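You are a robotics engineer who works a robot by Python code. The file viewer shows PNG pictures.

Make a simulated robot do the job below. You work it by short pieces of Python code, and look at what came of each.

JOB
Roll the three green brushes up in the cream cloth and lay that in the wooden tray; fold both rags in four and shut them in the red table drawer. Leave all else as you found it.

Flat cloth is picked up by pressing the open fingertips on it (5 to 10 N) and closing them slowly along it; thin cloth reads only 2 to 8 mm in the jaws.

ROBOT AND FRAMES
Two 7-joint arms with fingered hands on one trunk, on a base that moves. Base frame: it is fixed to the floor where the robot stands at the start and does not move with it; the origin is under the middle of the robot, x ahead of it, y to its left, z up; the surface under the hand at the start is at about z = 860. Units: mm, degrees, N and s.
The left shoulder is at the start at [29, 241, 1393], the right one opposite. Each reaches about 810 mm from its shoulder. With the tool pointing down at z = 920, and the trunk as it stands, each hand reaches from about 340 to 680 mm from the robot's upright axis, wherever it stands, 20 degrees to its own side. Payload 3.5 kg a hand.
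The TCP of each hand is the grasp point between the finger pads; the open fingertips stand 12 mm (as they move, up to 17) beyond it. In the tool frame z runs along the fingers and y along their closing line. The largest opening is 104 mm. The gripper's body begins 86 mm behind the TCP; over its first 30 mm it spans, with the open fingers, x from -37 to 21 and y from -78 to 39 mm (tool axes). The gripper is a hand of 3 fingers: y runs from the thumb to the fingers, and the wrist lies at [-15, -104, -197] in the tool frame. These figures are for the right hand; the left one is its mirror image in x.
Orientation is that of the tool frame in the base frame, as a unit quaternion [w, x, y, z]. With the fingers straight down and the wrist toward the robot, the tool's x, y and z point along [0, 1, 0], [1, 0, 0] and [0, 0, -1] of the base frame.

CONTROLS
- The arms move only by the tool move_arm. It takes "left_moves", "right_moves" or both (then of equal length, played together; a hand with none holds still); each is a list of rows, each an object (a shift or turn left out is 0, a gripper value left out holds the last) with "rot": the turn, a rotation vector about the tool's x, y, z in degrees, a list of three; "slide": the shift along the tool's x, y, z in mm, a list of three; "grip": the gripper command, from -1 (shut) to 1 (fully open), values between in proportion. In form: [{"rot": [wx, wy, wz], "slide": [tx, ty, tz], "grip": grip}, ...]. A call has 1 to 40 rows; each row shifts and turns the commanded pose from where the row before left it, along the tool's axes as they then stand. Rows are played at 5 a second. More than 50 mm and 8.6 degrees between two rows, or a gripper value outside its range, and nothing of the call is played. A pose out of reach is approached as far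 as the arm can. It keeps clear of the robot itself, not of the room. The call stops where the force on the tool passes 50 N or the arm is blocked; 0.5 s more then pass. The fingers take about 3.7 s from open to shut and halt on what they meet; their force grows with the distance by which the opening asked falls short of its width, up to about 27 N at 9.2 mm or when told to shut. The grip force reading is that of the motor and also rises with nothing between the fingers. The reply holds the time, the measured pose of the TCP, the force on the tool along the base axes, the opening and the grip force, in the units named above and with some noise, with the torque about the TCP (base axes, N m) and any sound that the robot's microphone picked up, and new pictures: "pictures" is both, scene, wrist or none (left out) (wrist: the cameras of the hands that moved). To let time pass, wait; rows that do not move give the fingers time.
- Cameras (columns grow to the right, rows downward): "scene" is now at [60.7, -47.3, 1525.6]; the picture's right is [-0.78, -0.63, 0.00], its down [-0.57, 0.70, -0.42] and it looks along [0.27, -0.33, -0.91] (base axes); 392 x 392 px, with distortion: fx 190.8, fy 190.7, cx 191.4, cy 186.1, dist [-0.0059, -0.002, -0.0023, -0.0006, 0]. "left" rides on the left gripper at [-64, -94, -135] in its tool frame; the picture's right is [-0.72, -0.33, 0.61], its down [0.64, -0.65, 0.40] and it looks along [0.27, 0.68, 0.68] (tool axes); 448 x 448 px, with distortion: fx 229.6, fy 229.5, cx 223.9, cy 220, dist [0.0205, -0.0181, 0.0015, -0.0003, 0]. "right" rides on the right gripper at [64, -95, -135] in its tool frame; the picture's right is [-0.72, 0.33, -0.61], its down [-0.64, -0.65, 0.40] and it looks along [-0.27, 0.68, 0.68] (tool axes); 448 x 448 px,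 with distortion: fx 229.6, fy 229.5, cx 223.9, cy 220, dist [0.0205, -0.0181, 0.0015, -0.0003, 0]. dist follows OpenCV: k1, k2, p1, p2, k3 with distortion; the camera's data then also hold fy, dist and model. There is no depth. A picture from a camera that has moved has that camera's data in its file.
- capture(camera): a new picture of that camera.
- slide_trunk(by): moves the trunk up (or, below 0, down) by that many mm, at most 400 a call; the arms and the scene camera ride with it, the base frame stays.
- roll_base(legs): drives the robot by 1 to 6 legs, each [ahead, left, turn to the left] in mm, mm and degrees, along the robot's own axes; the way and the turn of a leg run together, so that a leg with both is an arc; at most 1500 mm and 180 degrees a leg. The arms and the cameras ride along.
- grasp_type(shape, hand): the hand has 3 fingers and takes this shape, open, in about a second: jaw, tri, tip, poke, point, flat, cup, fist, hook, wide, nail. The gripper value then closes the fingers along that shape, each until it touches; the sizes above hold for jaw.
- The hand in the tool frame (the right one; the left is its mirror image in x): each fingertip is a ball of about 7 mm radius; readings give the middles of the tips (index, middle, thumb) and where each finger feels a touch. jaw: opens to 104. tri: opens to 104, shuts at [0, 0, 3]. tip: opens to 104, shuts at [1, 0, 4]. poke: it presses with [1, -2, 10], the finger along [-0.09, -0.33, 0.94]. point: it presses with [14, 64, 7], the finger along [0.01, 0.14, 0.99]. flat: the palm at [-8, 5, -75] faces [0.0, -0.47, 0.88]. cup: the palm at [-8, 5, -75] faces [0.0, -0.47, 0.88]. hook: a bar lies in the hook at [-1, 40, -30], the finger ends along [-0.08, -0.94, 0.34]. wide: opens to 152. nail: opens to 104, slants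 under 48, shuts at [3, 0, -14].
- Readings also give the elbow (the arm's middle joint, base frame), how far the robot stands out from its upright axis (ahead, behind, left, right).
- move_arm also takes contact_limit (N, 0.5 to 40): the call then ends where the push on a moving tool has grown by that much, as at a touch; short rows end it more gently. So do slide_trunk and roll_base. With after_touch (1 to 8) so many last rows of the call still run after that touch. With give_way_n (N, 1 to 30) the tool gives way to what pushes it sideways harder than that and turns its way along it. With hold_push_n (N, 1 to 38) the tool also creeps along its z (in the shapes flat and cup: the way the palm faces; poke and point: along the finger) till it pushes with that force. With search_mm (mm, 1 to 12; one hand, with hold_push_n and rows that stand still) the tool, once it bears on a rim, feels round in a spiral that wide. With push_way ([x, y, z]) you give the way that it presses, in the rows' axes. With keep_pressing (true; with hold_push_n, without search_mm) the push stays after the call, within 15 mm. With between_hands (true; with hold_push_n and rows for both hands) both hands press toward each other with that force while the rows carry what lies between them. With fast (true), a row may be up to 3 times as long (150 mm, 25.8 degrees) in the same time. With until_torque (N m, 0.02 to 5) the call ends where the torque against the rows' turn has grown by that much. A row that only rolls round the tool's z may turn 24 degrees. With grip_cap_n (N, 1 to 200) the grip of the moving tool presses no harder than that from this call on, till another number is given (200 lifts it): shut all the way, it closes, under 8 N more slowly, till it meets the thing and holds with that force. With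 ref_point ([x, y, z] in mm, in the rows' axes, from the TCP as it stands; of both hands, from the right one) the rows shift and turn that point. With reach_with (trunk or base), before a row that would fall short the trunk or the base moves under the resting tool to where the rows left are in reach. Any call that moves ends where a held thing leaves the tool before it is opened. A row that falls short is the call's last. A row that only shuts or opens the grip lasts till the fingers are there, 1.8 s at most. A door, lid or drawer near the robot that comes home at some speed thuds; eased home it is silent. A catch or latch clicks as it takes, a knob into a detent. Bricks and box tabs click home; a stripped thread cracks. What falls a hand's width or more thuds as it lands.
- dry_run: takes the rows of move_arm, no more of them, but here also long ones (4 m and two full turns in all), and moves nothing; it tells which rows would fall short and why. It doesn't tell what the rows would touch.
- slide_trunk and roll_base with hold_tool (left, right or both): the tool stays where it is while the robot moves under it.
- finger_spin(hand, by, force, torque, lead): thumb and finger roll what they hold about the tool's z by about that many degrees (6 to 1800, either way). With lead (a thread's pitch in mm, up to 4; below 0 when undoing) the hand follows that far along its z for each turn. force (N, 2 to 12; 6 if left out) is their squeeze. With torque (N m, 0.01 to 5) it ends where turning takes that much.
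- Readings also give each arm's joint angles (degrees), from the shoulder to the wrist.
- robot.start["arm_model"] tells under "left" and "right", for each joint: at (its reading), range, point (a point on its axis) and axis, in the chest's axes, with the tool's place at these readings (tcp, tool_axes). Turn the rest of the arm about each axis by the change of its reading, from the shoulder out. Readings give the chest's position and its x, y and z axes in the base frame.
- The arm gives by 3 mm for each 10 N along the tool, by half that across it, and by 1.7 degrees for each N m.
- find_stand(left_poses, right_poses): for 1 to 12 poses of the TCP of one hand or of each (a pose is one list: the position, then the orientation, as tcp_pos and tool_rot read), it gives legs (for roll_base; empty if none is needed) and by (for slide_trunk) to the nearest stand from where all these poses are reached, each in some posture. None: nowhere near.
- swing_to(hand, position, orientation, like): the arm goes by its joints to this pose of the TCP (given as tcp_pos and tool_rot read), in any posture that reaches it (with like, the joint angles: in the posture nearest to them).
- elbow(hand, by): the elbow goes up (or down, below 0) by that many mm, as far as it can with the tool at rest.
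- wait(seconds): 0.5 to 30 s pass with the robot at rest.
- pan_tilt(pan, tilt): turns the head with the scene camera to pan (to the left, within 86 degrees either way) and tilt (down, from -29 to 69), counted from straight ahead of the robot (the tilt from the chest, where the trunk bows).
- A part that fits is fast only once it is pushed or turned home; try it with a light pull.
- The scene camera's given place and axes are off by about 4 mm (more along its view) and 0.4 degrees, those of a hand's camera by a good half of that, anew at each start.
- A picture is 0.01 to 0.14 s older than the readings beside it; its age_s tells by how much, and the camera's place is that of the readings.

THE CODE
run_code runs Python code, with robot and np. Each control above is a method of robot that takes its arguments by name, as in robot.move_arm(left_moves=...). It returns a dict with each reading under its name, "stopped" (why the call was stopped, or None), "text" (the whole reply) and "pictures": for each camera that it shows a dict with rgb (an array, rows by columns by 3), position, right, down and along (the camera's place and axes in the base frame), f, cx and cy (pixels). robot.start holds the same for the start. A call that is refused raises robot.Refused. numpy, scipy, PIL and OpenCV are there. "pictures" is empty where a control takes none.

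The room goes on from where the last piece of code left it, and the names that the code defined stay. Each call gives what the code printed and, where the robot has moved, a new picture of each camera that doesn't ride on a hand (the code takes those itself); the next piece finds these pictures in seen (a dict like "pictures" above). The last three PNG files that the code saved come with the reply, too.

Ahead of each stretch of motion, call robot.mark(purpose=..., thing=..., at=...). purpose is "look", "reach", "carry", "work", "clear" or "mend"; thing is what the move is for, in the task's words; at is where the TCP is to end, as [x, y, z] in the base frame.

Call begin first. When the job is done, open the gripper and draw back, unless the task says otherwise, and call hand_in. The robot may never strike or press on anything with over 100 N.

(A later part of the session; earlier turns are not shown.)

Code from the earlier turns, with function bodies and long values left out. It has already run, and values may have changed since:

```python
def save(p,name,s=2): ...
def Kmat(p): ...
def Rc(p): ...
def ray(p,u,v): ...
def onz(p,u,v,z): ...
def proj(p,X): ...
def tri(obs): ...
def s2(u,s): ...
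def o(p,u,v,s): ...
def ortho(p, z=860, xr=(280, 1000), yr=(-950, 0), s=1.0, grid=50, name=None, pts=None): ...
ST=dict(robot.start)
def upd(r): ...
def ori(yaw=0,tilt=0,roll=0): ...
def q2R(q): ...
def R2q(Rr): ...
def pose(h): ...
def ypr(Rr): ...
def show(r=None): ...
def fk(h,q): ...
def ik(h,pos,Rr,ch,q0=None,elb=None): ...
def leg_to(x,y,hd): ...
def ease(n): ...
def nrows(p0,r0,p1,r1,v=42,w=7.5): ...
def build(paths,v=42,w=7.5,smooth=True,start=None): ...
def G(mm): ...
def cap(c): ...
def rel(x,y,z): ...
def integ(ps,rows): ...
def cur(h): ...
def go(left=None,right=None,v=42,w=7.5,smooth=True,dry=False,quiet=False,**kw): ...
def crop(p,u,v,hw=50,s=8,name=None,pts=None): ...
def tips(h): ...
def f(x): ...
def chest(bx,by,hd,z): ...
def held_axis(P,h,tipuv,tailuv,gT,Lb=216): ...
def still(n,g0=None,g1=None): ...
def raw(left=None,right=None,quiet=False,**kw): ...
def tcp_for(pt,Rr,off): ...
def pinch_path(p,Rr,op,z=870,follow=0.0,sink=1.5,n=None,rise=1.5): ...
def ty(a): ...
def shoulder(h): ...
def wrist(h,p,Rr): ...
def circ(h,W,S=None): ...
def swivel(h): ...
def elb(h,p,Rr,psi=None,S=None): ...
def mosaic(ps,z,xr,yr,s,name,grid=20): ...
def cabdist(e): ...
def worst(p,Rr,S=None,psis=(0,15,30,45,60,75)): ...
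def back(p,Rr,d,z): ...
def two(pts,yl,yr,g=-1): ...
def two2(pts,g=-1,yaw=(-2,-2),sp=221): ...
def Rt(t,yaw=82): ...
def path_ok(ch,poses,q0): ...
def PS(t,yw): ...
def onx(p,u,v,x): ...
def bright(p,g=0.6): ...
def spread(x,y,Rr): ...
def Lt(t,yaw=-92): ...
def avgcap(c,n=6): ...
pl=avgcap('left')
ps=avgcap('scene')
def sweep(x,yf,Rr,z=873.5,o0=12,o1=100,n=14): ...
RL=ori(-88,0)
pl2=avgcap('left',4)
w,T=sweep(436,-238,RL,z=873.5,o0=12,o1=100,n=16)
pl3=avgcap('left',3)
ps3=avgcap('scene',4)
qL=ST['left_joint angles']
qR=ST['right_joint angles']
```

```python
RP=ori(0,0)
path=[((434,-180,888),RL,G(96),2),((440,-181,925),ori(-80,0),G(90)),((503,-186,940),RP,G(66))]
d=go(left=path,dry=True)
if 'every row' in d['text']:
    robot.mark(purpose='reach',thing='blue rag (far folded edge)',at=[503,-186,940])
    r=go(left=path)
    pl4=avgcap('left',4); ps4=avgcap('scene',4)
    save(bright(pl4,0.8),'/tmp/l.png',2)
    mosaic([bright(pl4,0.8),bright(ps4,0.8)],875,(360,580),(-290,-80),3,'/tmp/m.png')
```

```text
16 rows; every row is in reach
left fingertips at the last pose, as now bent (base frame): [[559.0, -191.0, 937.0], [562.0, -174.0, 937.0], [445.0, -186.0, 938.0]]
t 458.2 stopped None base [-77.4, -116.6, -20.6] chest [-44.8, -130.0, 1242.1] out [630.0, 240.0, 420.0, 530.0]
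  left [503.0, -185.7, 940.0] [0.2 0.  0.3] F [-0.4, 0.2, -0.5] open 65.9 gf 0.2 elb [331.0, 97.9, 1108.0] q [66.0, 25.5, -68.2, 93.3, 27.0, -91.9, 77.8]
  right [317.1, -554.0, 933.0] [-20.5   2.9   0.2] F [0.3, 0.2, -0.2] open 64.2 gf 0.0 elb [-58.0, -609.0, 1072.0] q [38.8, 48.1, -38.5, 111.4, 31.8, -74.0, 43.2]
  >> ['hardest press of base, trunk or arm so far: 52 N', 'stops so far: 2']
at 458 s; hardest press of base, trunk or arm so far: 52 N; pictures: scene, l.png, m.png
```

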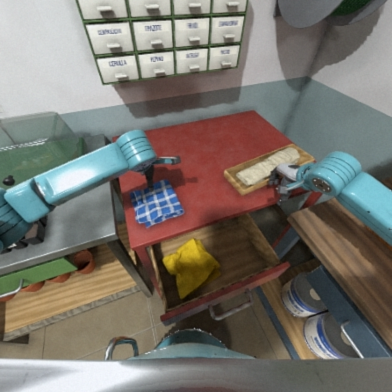

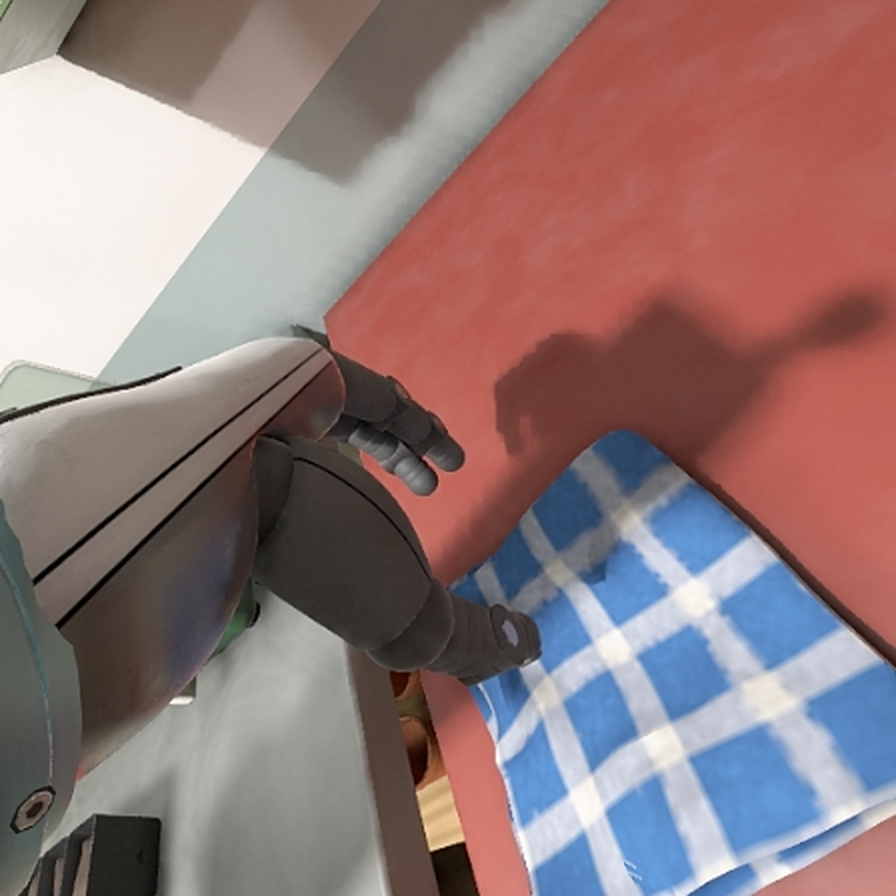

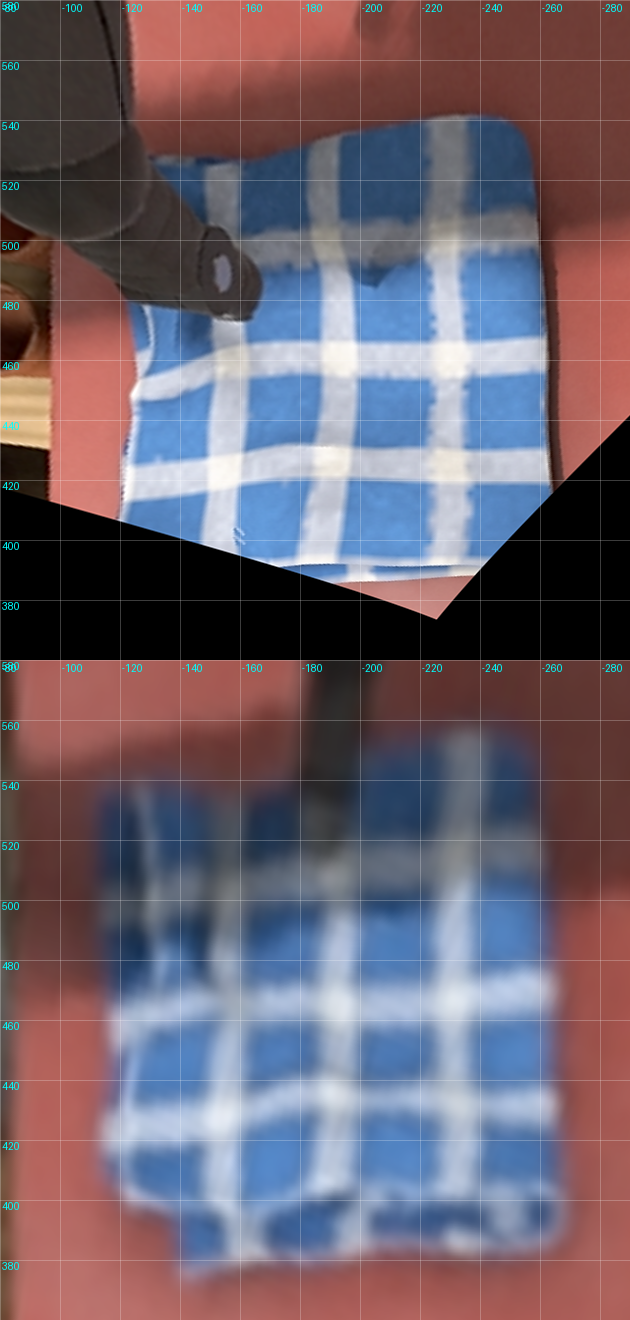

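```python
w=[((510,-187,895),RP,G(58),2)]+pinch_path((510,-187),RP,58,z=869.5,follow=-20,sink=1.0,n=11,rise=2)
d=go(left=w,dry=True,smooth=False)
if 'every row' in d['text']:
    robot.mark(purpose='reach',thing='blue rag (pinch all four layers)',at=[490,-187,870])
    r=go(left=w,smooth=False,grip_cap_n=20)
    print(ST['left_touch'],ST['left_fingertips'])
    pl5=avgcap('left',3); ps5=avgcap('scene',4)
    crop(bright(pl5,0.7),260,270,hw=110,s=5,name='/tmp/l.png')
    crop(bright(ps5,0.7),155,198,hw=35,s=14,name='/tmp/s.png')
```

```text
20 rows; every row is in reach
left fingertips at the last pose, as now bent (base frame): [[531.0, -193.0, 866.0], [530.0, -176.0, 866.0], [450.0, -187.0, 867.0]]
t 462.6 stopped None base [-77.4, -116.6, -20.6] chest [-45.1, -129.9, 1241.6] out [600.0, 240.0, 410.0, 530.0]
  left [490.9, -188.1, 872.9] [ 0.   0.1 -0.2] F [1.2, 0.2, 5.5] open 10.1 gf 20.2 elb [316.0, 99.0, 1080.0] q [60.0, 24.5, -71.9, 89.8, 21.2, -84.8, 81.8]
  right [316.8, -554.0, 933.2] [-20.5   2.9   0.2] F [0.3, -0.1, -0.2] open 64.2 gf 0.1 elb [-58.0, -609.0, 1072.0] q [38.9, 48.1, -38.5, 111.4, 31.9, -74.1, 43.2]
  >> ['hardest press of base, trunk or arm so far: 52 N', 'stops so far: 2']
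[[-6.8, 11.3, 11.1], None, None] [[-5.9, 10.1, 3.8], [11.4, 9.8, 3.1], [-2.0, -7.8, 1.0]]
at 463 s; hardest press of base, trunk or arm so far: 52 N; pictures: scene, l.png, s.png
```

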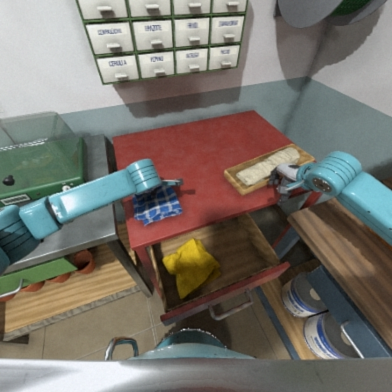

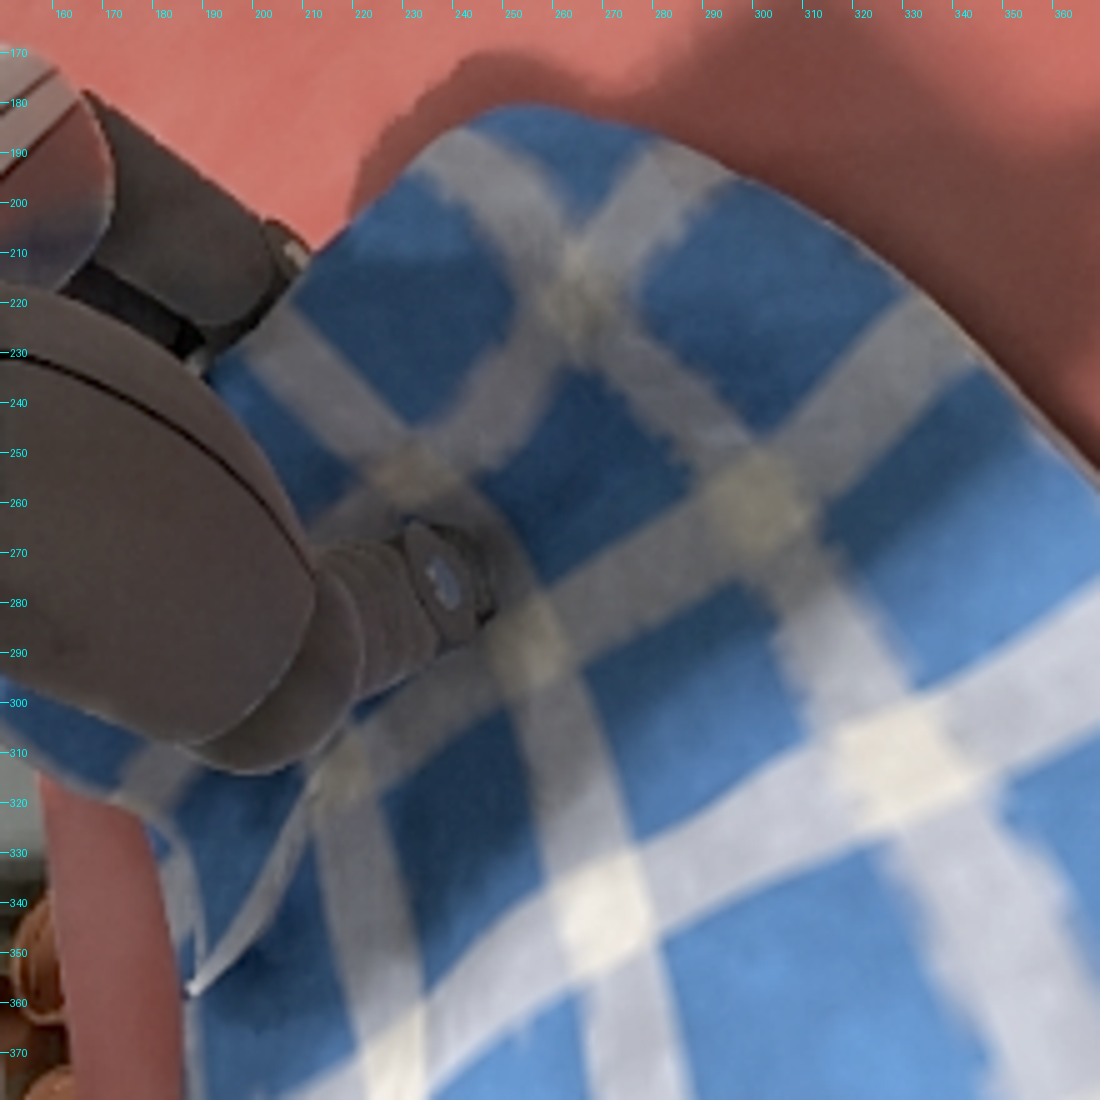

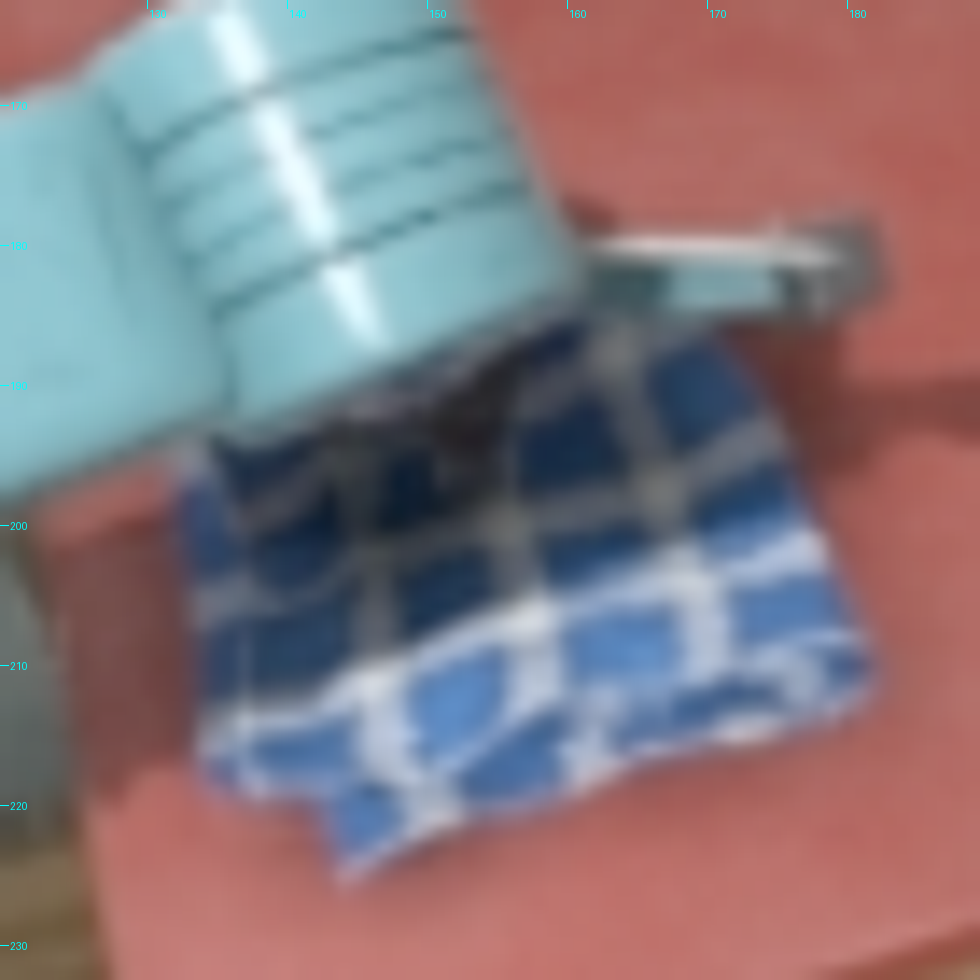

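```python
robot.mark(purpose='carry',thing='blue rag (folded in four) to the drawer',at=[462,-195,950])
r=go(left=[((489,-188,895),RP,-1,3),((462,-195,950),ori(-8,0),-1,4)])
pl6=avgcap('left',3); ps6=avgcap('scene',4); pr6=avgcap('right',3)
save(bright(pl6,0.7),'/tmp/l.png',2)
crop(bright(ps6,0.7),155,195,hw=45,s=11,name='/tmp/s.png')
print(proj(pr6,[[450,-190,900]]))
```

```text
t 464.6 stopped None base [-77.4, -116.6, -20.6] chest [-44.7, -129.9, 1241.4] out [590.0, 240.0, 420.0, 530.0]
  left [461.8, -194.8, 949.8] [-7.9  0.2 -0.3] F [-0.4, 0.2, -0.5] open 4.9 gf 20.0 elb [330.0, 111.0, 1107.0] q [65.5, 27.8, -69.5, 103.7, 28.3, -93.1, 76.9]
  right [317.0, -554.0, 933.0] [-20.5   2.9   0.2] F [0.1, 0.2, -0.4] open 64.2 gf 0.1 elb [-58.0, -609.0, 1072.0] q [38.9, 48.1, -38.5, 111.4, 31.9, -74.1, 43.2]
  >> ['hardest press of base, trunk or arm so far: 52 N', 'stops so far: 2']
[[-10000. -10000.]]
at 465 s; hardest press of base, trunk or arm so far: 52 N; pictures: scene, l.png, s.png
```

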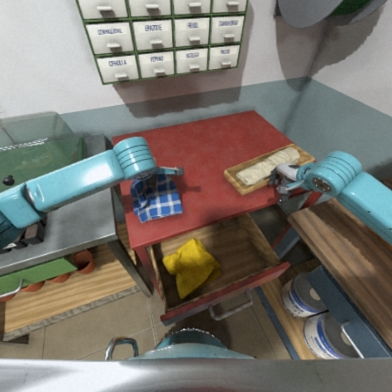

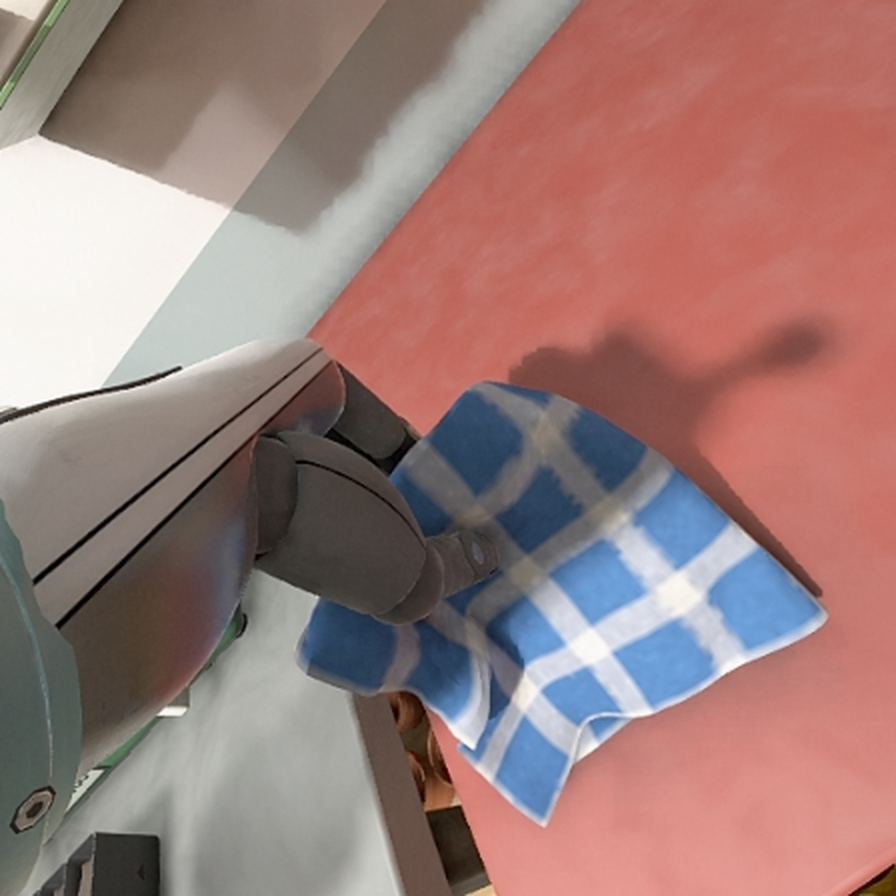

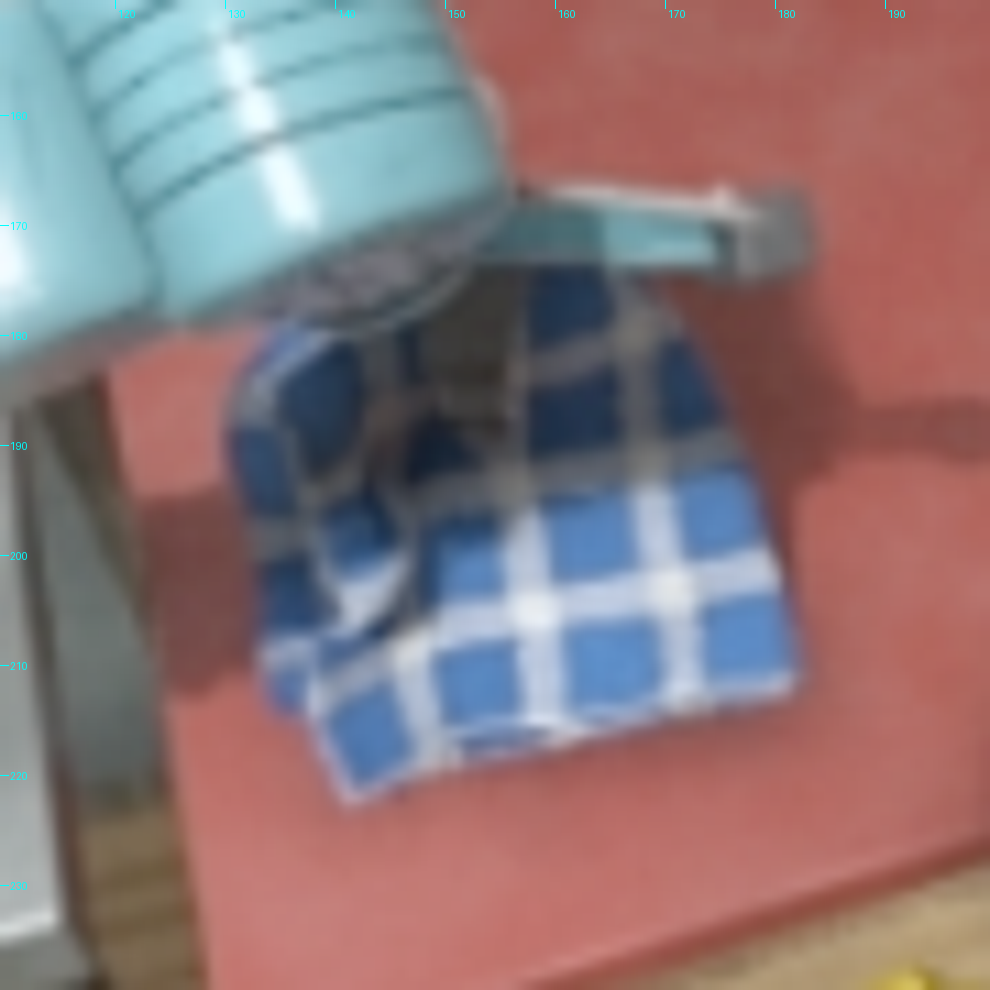

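```python
path=[((425,-222,1000),ori(-28,0),-1),((320,-290,1005),ori(-66,2),-1),((246,-325,980),ori(-88,4),-1),((243,-335,885),ori(-88,5),-1)]
d=go(left=path,dry=True,v=30,w=6.5)
if 'every row' in d['text']:
    robot.mark(purpose='carry',thing='blue rag (folded in four) to the drawer',at=[243,-335,885])
    r=go(left=path,v=30,w=6.5)
    pl7=avgcap('left',3); ps7=avgcap('scene',4); pr7=avgcap('right',3)
    save(bright(pl7,0.7),'/tmp/l.png',2); save(bright(pr7,0.7),'/tmp/r.png',2)
    crop(bright(ps7,0.7),220,255,hw=80,s=6,name='/tmp/s.png')
```

```text
18 rows; every row is in reach
left fingertips at the last pose, as now bent (base frame): [[241.0, -342.0, 881.0], [254.0, -341.0, 882.0], [243.0, -325.0, 881.0]]
t 468.8 stopped None base [-77.4, -116.6, -20.6] chest [-45.1, -129.9, 1242.8] out [590.0, 240.0, 360.0, 530.0]
  left [242.5, -334.3, 884.1] [-88.3   4.8  -0.1] F [-0.3, 0.5, -0.6] open 0.4 gf 20.1 elb [304.0, 62.0, 1066.0] q [58.9, 17.2, -82.8, 105.5, 41.4, -54.8, 20.6]
  right [317.0, -554.0, 933.0] [-20.5   2.9   0.2] F [0.3, 0.1, -0.3] open 64.2 gf 0.0 elb [-59.0, -609.0, 1073.0] q [38.8, 48.1, -38.5, 111.2, 31.7, -73.9, 43.2]
  >> ['hardest press of base, trunk or arm so far: 52 N', 'stops so far: 2']
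at 469 s; hardest press of base, trunk or arm so far: 52 N; pictures: scene, l.png, r.png, s.png
```

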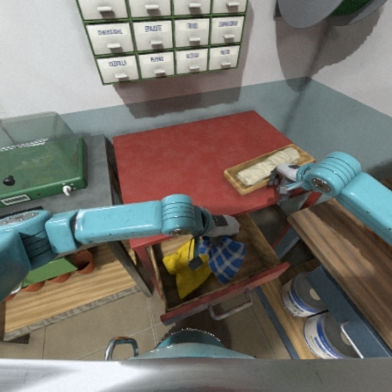

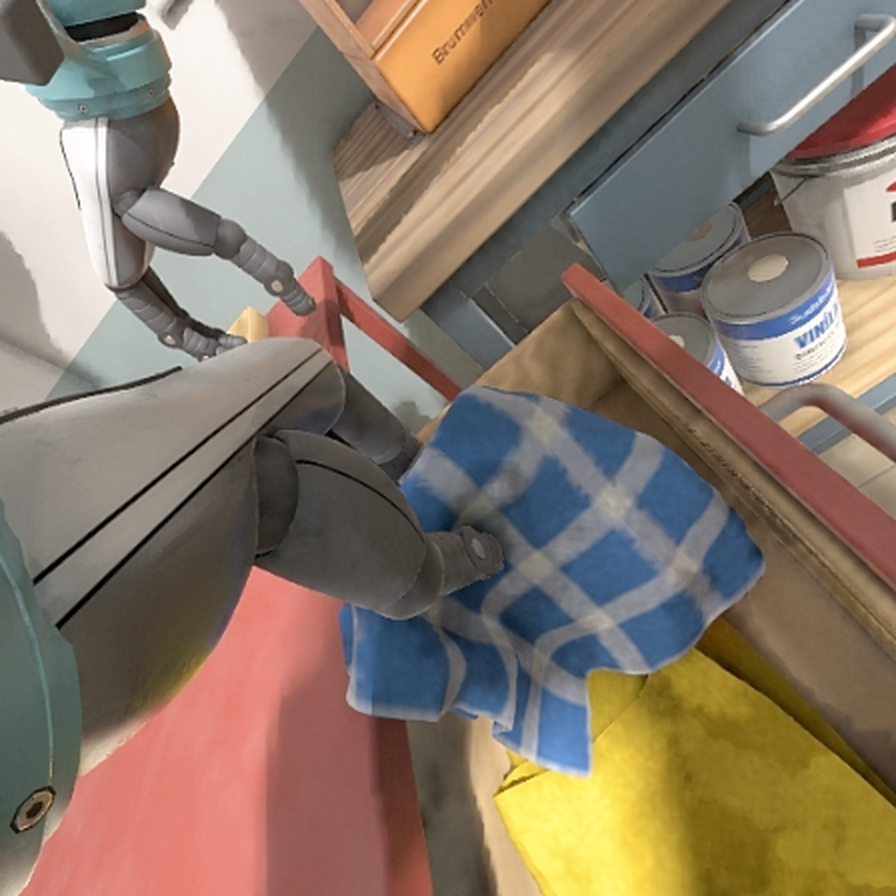

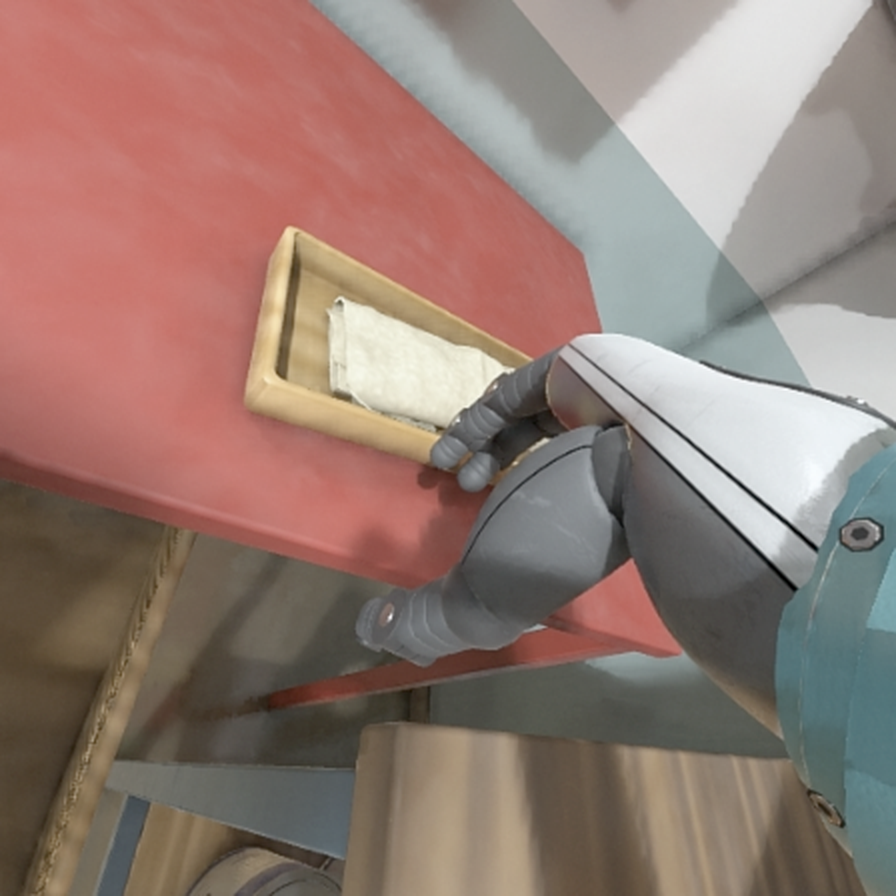

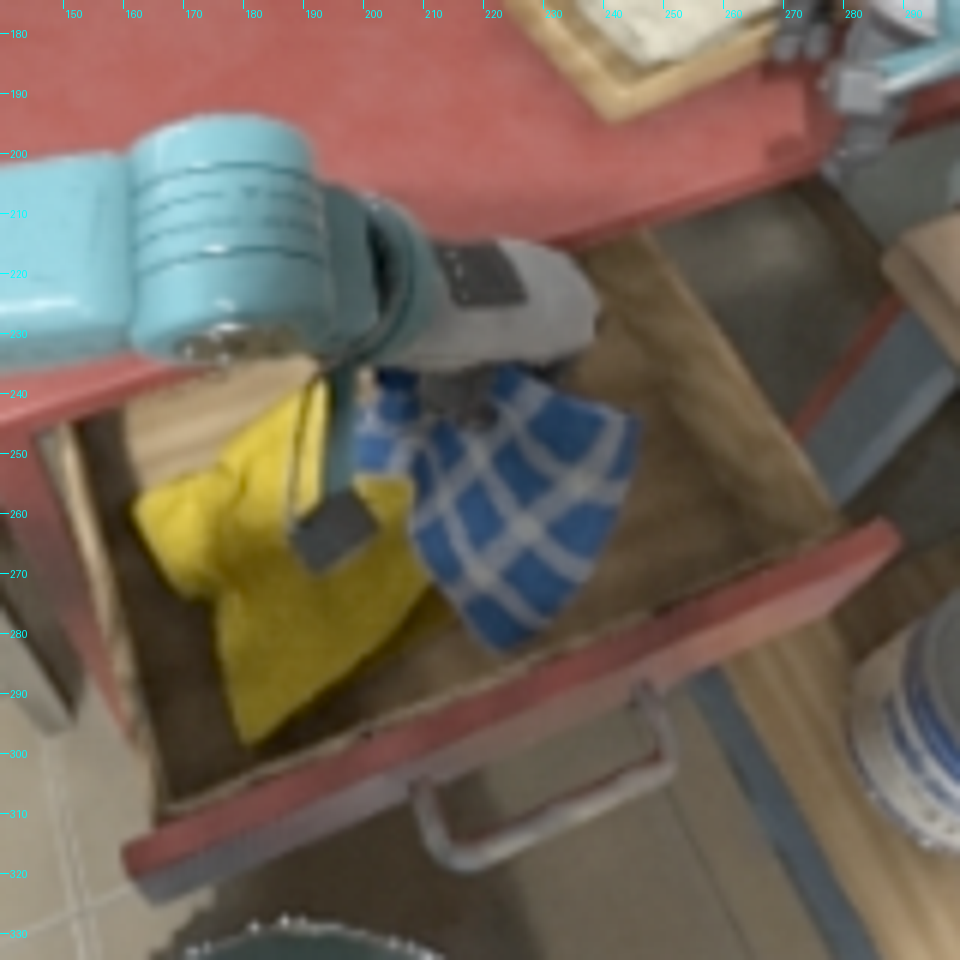

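```python
for k,a,b in [('crease end',(382,282),(223,283)),('centre corner',(238,194),(246,244)),('hem corner',(295,387),(208,254)),('crossA',(344,277),(220,271)),('crossB',(308,250),(227,262)),('crossC',(272,218),(236,255)),('crossD',(299,308),(213,259)),('farleft',(176,353),(203,236))]:
    print(k,tri([(pl7,*a),(ps7,*b)]))
ortho(bright(ps,0.7),z=748,xr=(100,400),yr=(-520,-100),s=2.5,grid=20,name='/tmp/o.png')
crop(bright(pl7,0.7),275,290,hw=120,s=4,name='/tmp/l.png')
print(ST['left_fingertips'])
```

```text
crease end (array([ 168.7, -310.1,  774.1]), [2.8, 2.8])
centre corner (array([ 214.7, -393.6,  884.7]), [2.2, 2.2])
hem corner (array([ 154.7, -228.4, 1074.9]), [11.2, 11.2])
crossA (array([ 187.6, -302.9,  837.2]), [1.5, 1.5])
crossB (array([ 197.1, -328.1,  852.2]), [3.1, 3.1])
crossC (array([ 201.6, -355.8,  872.7]), [1.1, 1.1])
crossD (array([ 226.7, -300.3,  836.3]), [0.1, 0.1])
farleft (array([ 264.9, -278.1,  926.2]), [1.8, 1.8])
[[-1.3, 6.8, 3.9], [13.0, 5.4, 3.0], [-0.7, -9.2, 2.6]]
at 469 s; hardest press of base, trunk or arm so far: 52 N; pictures: o.png, l.png
```

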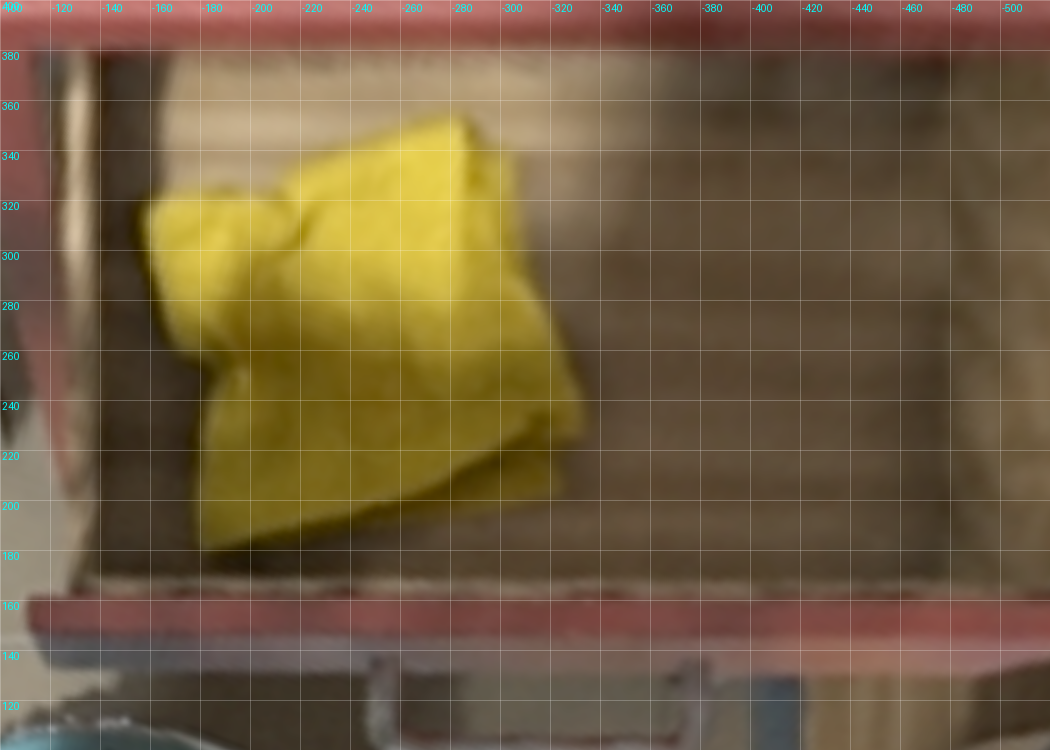

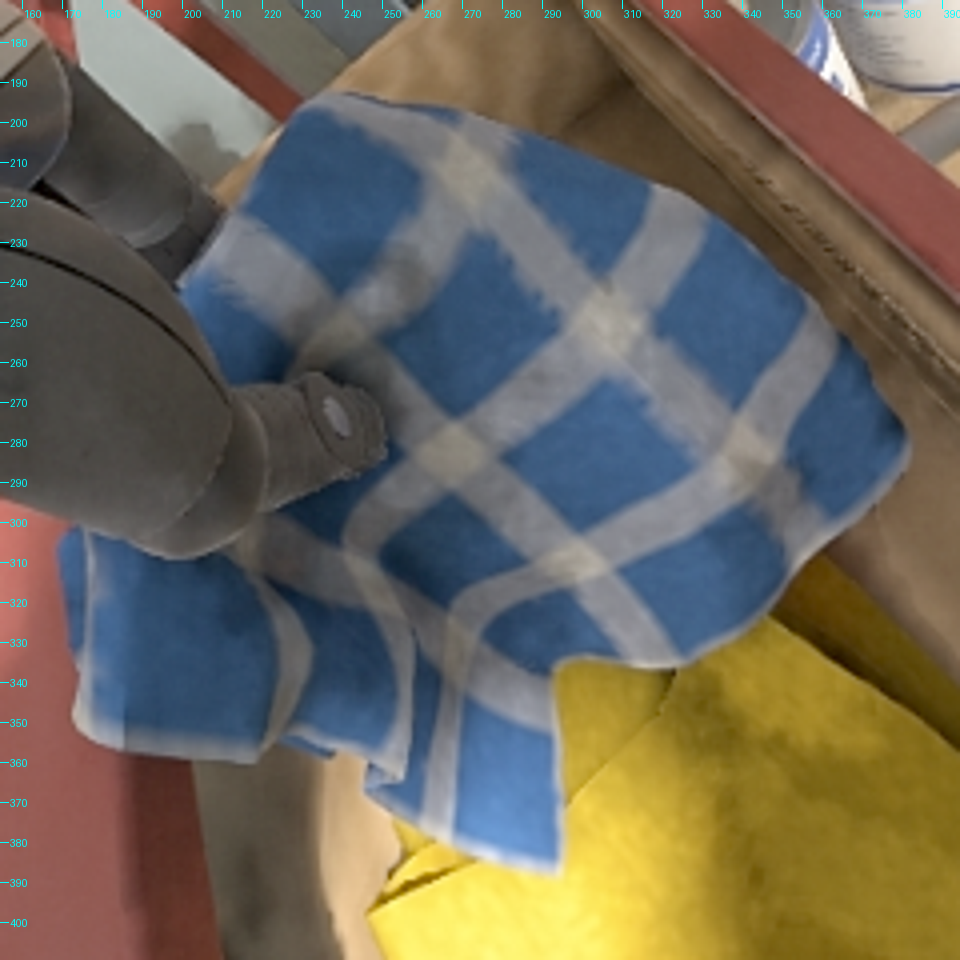

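```python
path=[((255,-345,852),ori(-89,5),-1),((256,-366,830),ori(-90,6),-1),((256,-389,805),ori(-90,7),-1),((256,-408,780),ori(-90,8),-1,2),((256,-418,762),ori(-90,9),-1,2),((256,-421,752),ori(-90,9),-1,2)]
d=go(left=path,dry=True,v=22)
if 'every row' in d['text']:
    robot.mark(purpose='carry',thing='blue rag: lay it in the drawer',at=[256,-421,752])
    r=go(left=path,v=22)
    pl8=avgcap('left',3); ps8=avgcap('scene',4)
    save(bright(pl8,0.7),'/tmp/l.png',2)
    crop(bright(ps8,0.7),220,255,hw=70,s=7,name='/tmp/s.png')
```

```text
13 rows; every row is in reach
left fingertips at the last pose, as now bent (base frame): [[256.0, -428.0, 749.0], [269.0, -426.0, 750.0], [256.0, -412.0, 749.0]]
t 472.0 stopped None base [-77.4, -116.6, -20.6] chest [-44.9, -129.9, 1241.8] out [590.0, 240.0, 300.0, 530.0]
  left [256.0, -421.4, 753.4] [-90.2   9.1   0. ] F [0.2, 1.6, 1.8] open 0.0 gf 20.0 elb [250.0, -28.0, 1036.0] q [52.9, -2.5, -90.1, 60.4, 50.6, -25.8, -0.1]
  right [316.9, -554.0, 933.0] [-20.5   2.9   0.2] F [0.2, 0.1, -0.4] open 64.2 gf 0.0 elb [-58.0, -609.0, 1072.0] q [38.9, 48.1, -38.5, 111.4, 31.8, -74.0, 43.2]
  >> ['hardest press of base, trunk or arm so far: 52 N', 'stops so far: 2']
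at 472 s; hardest press of base, trunk or arm so far: 52 N; pictures: scene, l.png, s.png
```

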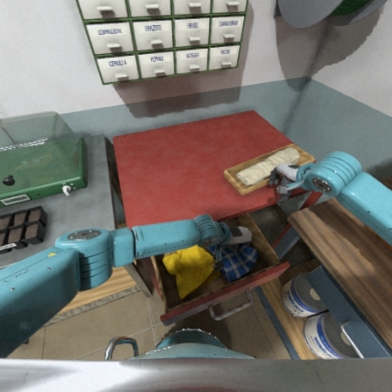

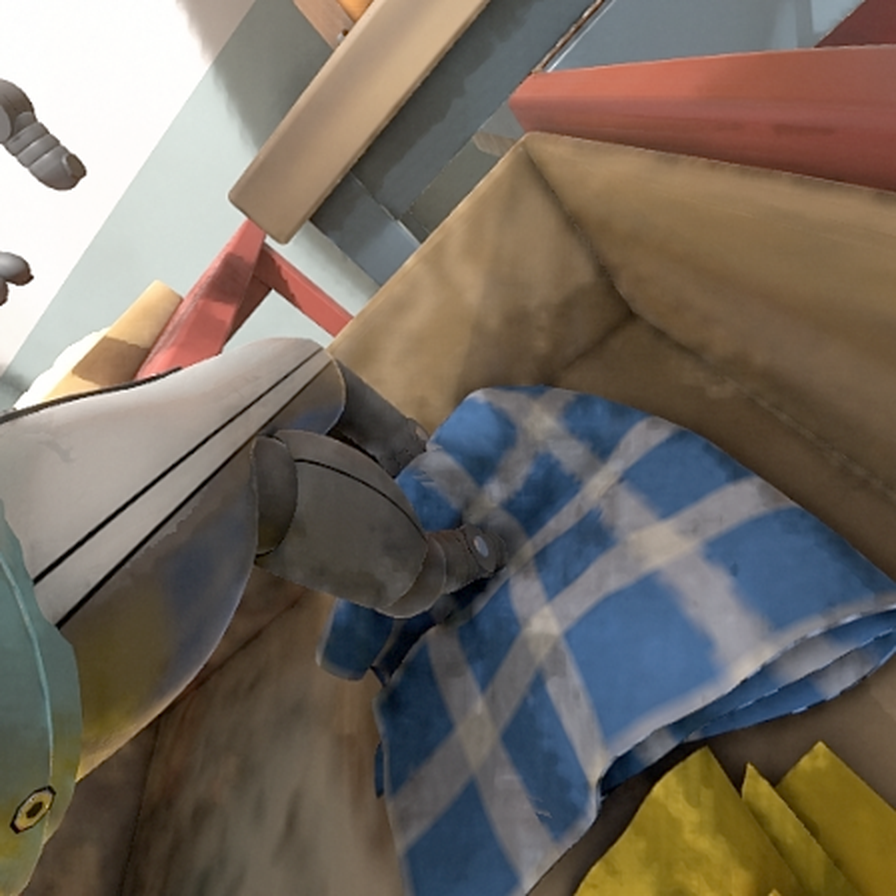

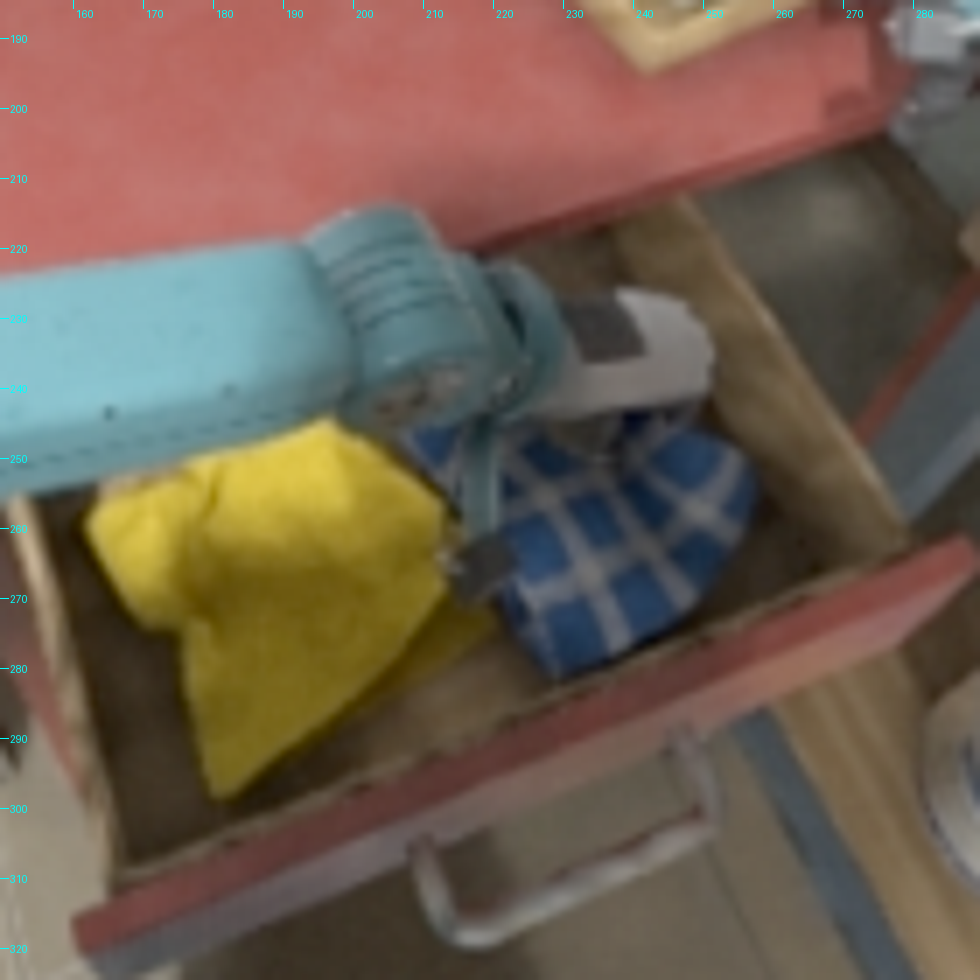

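```python
Rr=ori(-90,9)
path=[((256,-421-8*(i+1)/8,752+4*(i+1)/8),Rr,G(46*(i+1)/8),1) for i in range(8)]+[((256,-429,757),Rr,G(46),1),((256,-429,785),Rr,G(48),3),((254,-424,825),ori(-90,7),G(48),2)]
d=go(left=path,dry=True,smooth=False)
if 'every row' in d['text']:
    robot.mark(purpose='clear',thing='blue rag',at=[254,-424,825])
    r=go(left=path,smooth=False,grip_cap_n=200)
    pl9=avgcap('left',3); ps9=avgcap('scene',4)
    save(bright(pl9,0.7),'/tmp/l.png',2)
    crop(bright(ps9,0.7),220,255,hw=70,s=7,name='/tmp/s.png')
```

```text
14 rows; every row is in reach
left fingertips at the last pose, as now bent (base frame): [[250.0, -430.0, 819.0], [266.0, -429.0, 821.0], [252.0, -415.0, 819.0]]
t 475.4 stopped None base [-77.4, -116.6, -20.6] chest [-44.8, -130.0, 1241.4] out [590.0, 240.0, 290.0, 530.0]
  left [254.6, -424.1, 823.0] [-89.7   7.1  -0. ] F [0.3, 0.5, -0.4] open 47.5 gf 0.0 elb [275.0, -21.0, 1058.0] q [58.5, 0.5, -86.9, 74.6, 46.1, -39.2, 10.3]
  right [316.9, -553.9, 932.5] [-20.5   2.8   0.2] F [0.3, 0.3, -0.5] open 64.2 gf 0.1 elb [-58.0, -609.0, 1072.0] q [38.9, 48.1, -38.5, 111.4, 31.9, -74.1, 43.2]
  >> ['hardest press of base, trunk or arm so far: 52 N', 'stops so far: 2']
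at 475 s; hardest press of base, trunk or arm so far: 52 N; pictures: scene, l.png, s.png
```

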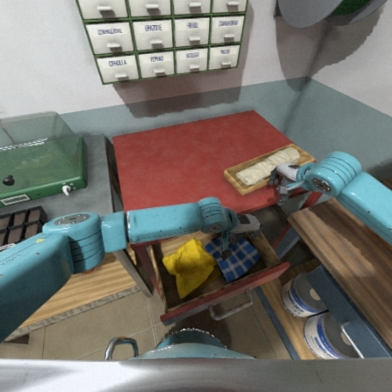

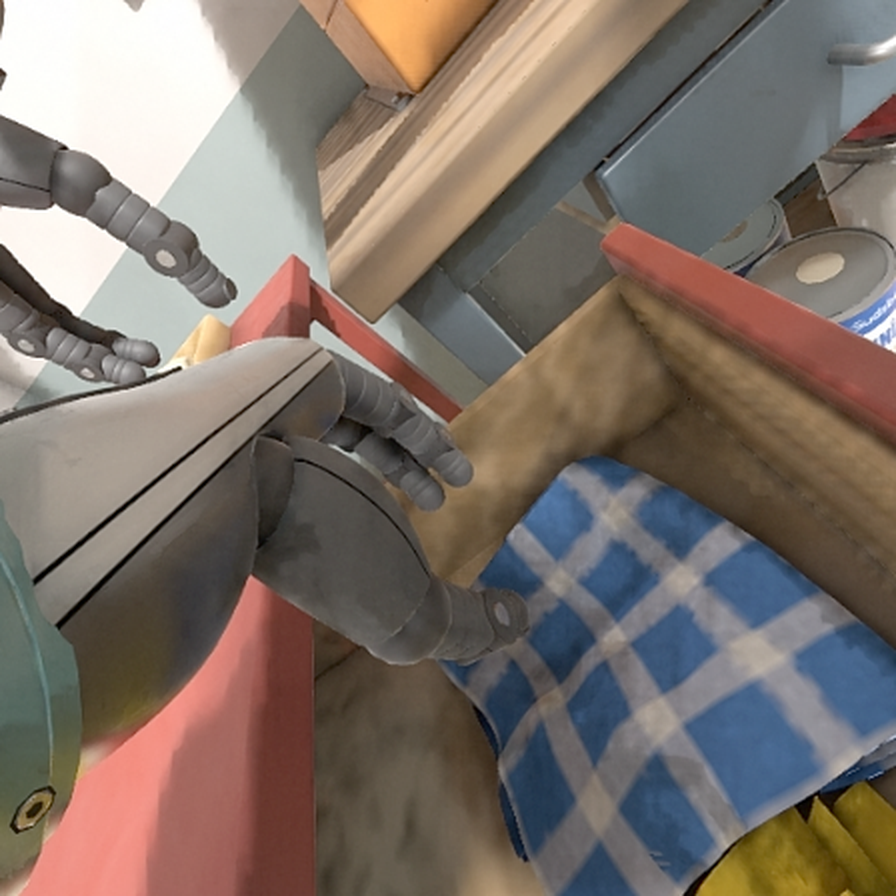

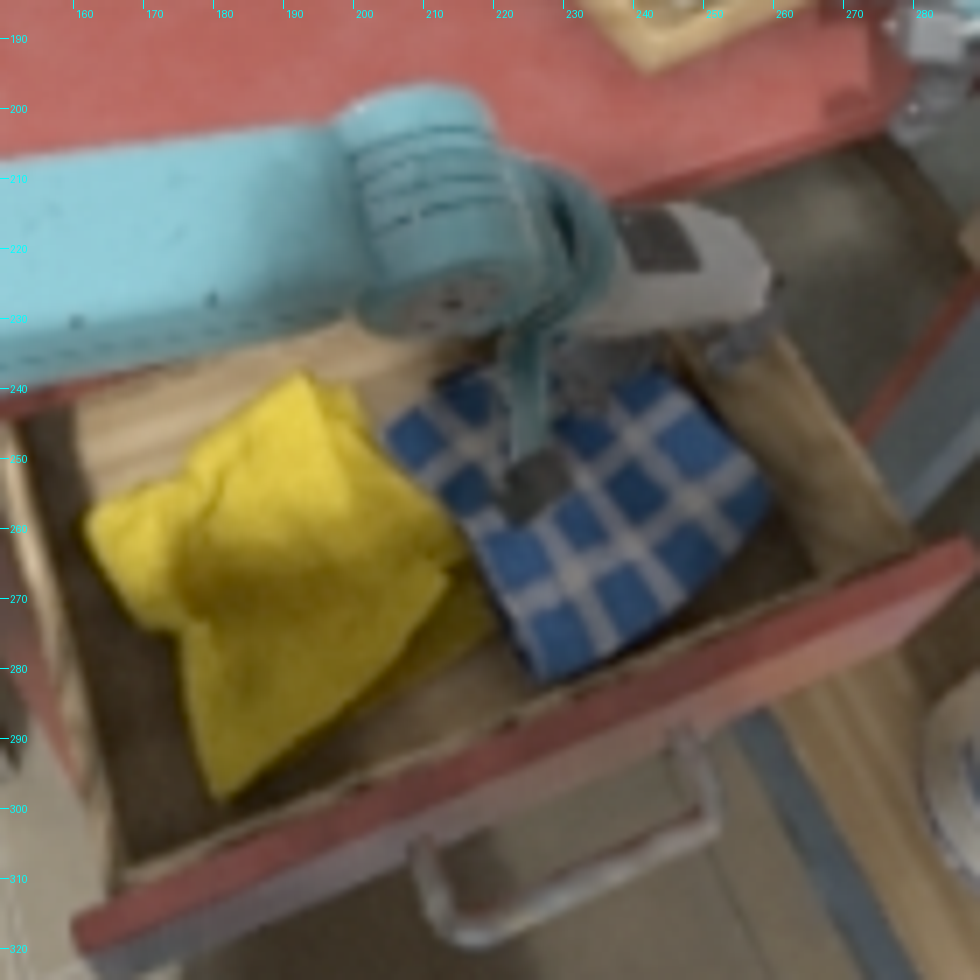

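```python
path=[((254,-400,880),ori(-88,6),G(48)),((262,-275,925),ori(-80,4),G(48))]
d=go(left=path,dry=True)
if 'every row' in d['text']:
    robot.mark(purpose='clear',thing='drawer',at=[262,-275,925])
    r=go(left=path)
    pl10=avgcap('left',4); ps10=avgcap('scene',4)
    save(bright(pl10,0.7),'/tmp/l.png',2)
    mosaic([bright(pl10,0.7),bright(ps10,0.7)],750,(130,390),(-500,-120),2.4,'/tmp/m.png')
```

```text
6 rows; every row is in reach
left fingertips at the last pose, as now bent (base frame): [[262.0, -307.0, 924.0], [278.0, -304.0, 924.0], [257.0, -244.0, 921.0]]
t 477.1 stopped None base [-77.4, -116.7, -20.6] chest [-44.8, -129.9, 1241.5] out [590.0, 240.0, 420.0, 530.0]
  left [262.1, -274.7, 925.9] [-80.3   4.    0.2] F [0.1, 0.2, -0.4] open 47.5 gf 0.1 elb [318.0, 115.0, 1086.0] q [61.4, 28.0, -79.7, 120.6, 40.2, -63.1, 31.1]
  right [316.9, -554.0, 933.0] [-20.5   2.9   0.2] F [0.0, 0.1, -0.2] open 64.2 gf 0.1 elb [-58.0, -609.0, 1072.0] q [38.9, 48.1, -38.5, 111.4, 31.9, -74.1, 43.2]
  >> ['hardest press of base, trunk or arm so far: 52 N', 'stops so far: 2']
at 477 s; hardest press of base, trunk or arm so far: 52 N; pictures: scene, l.png, m.png
```

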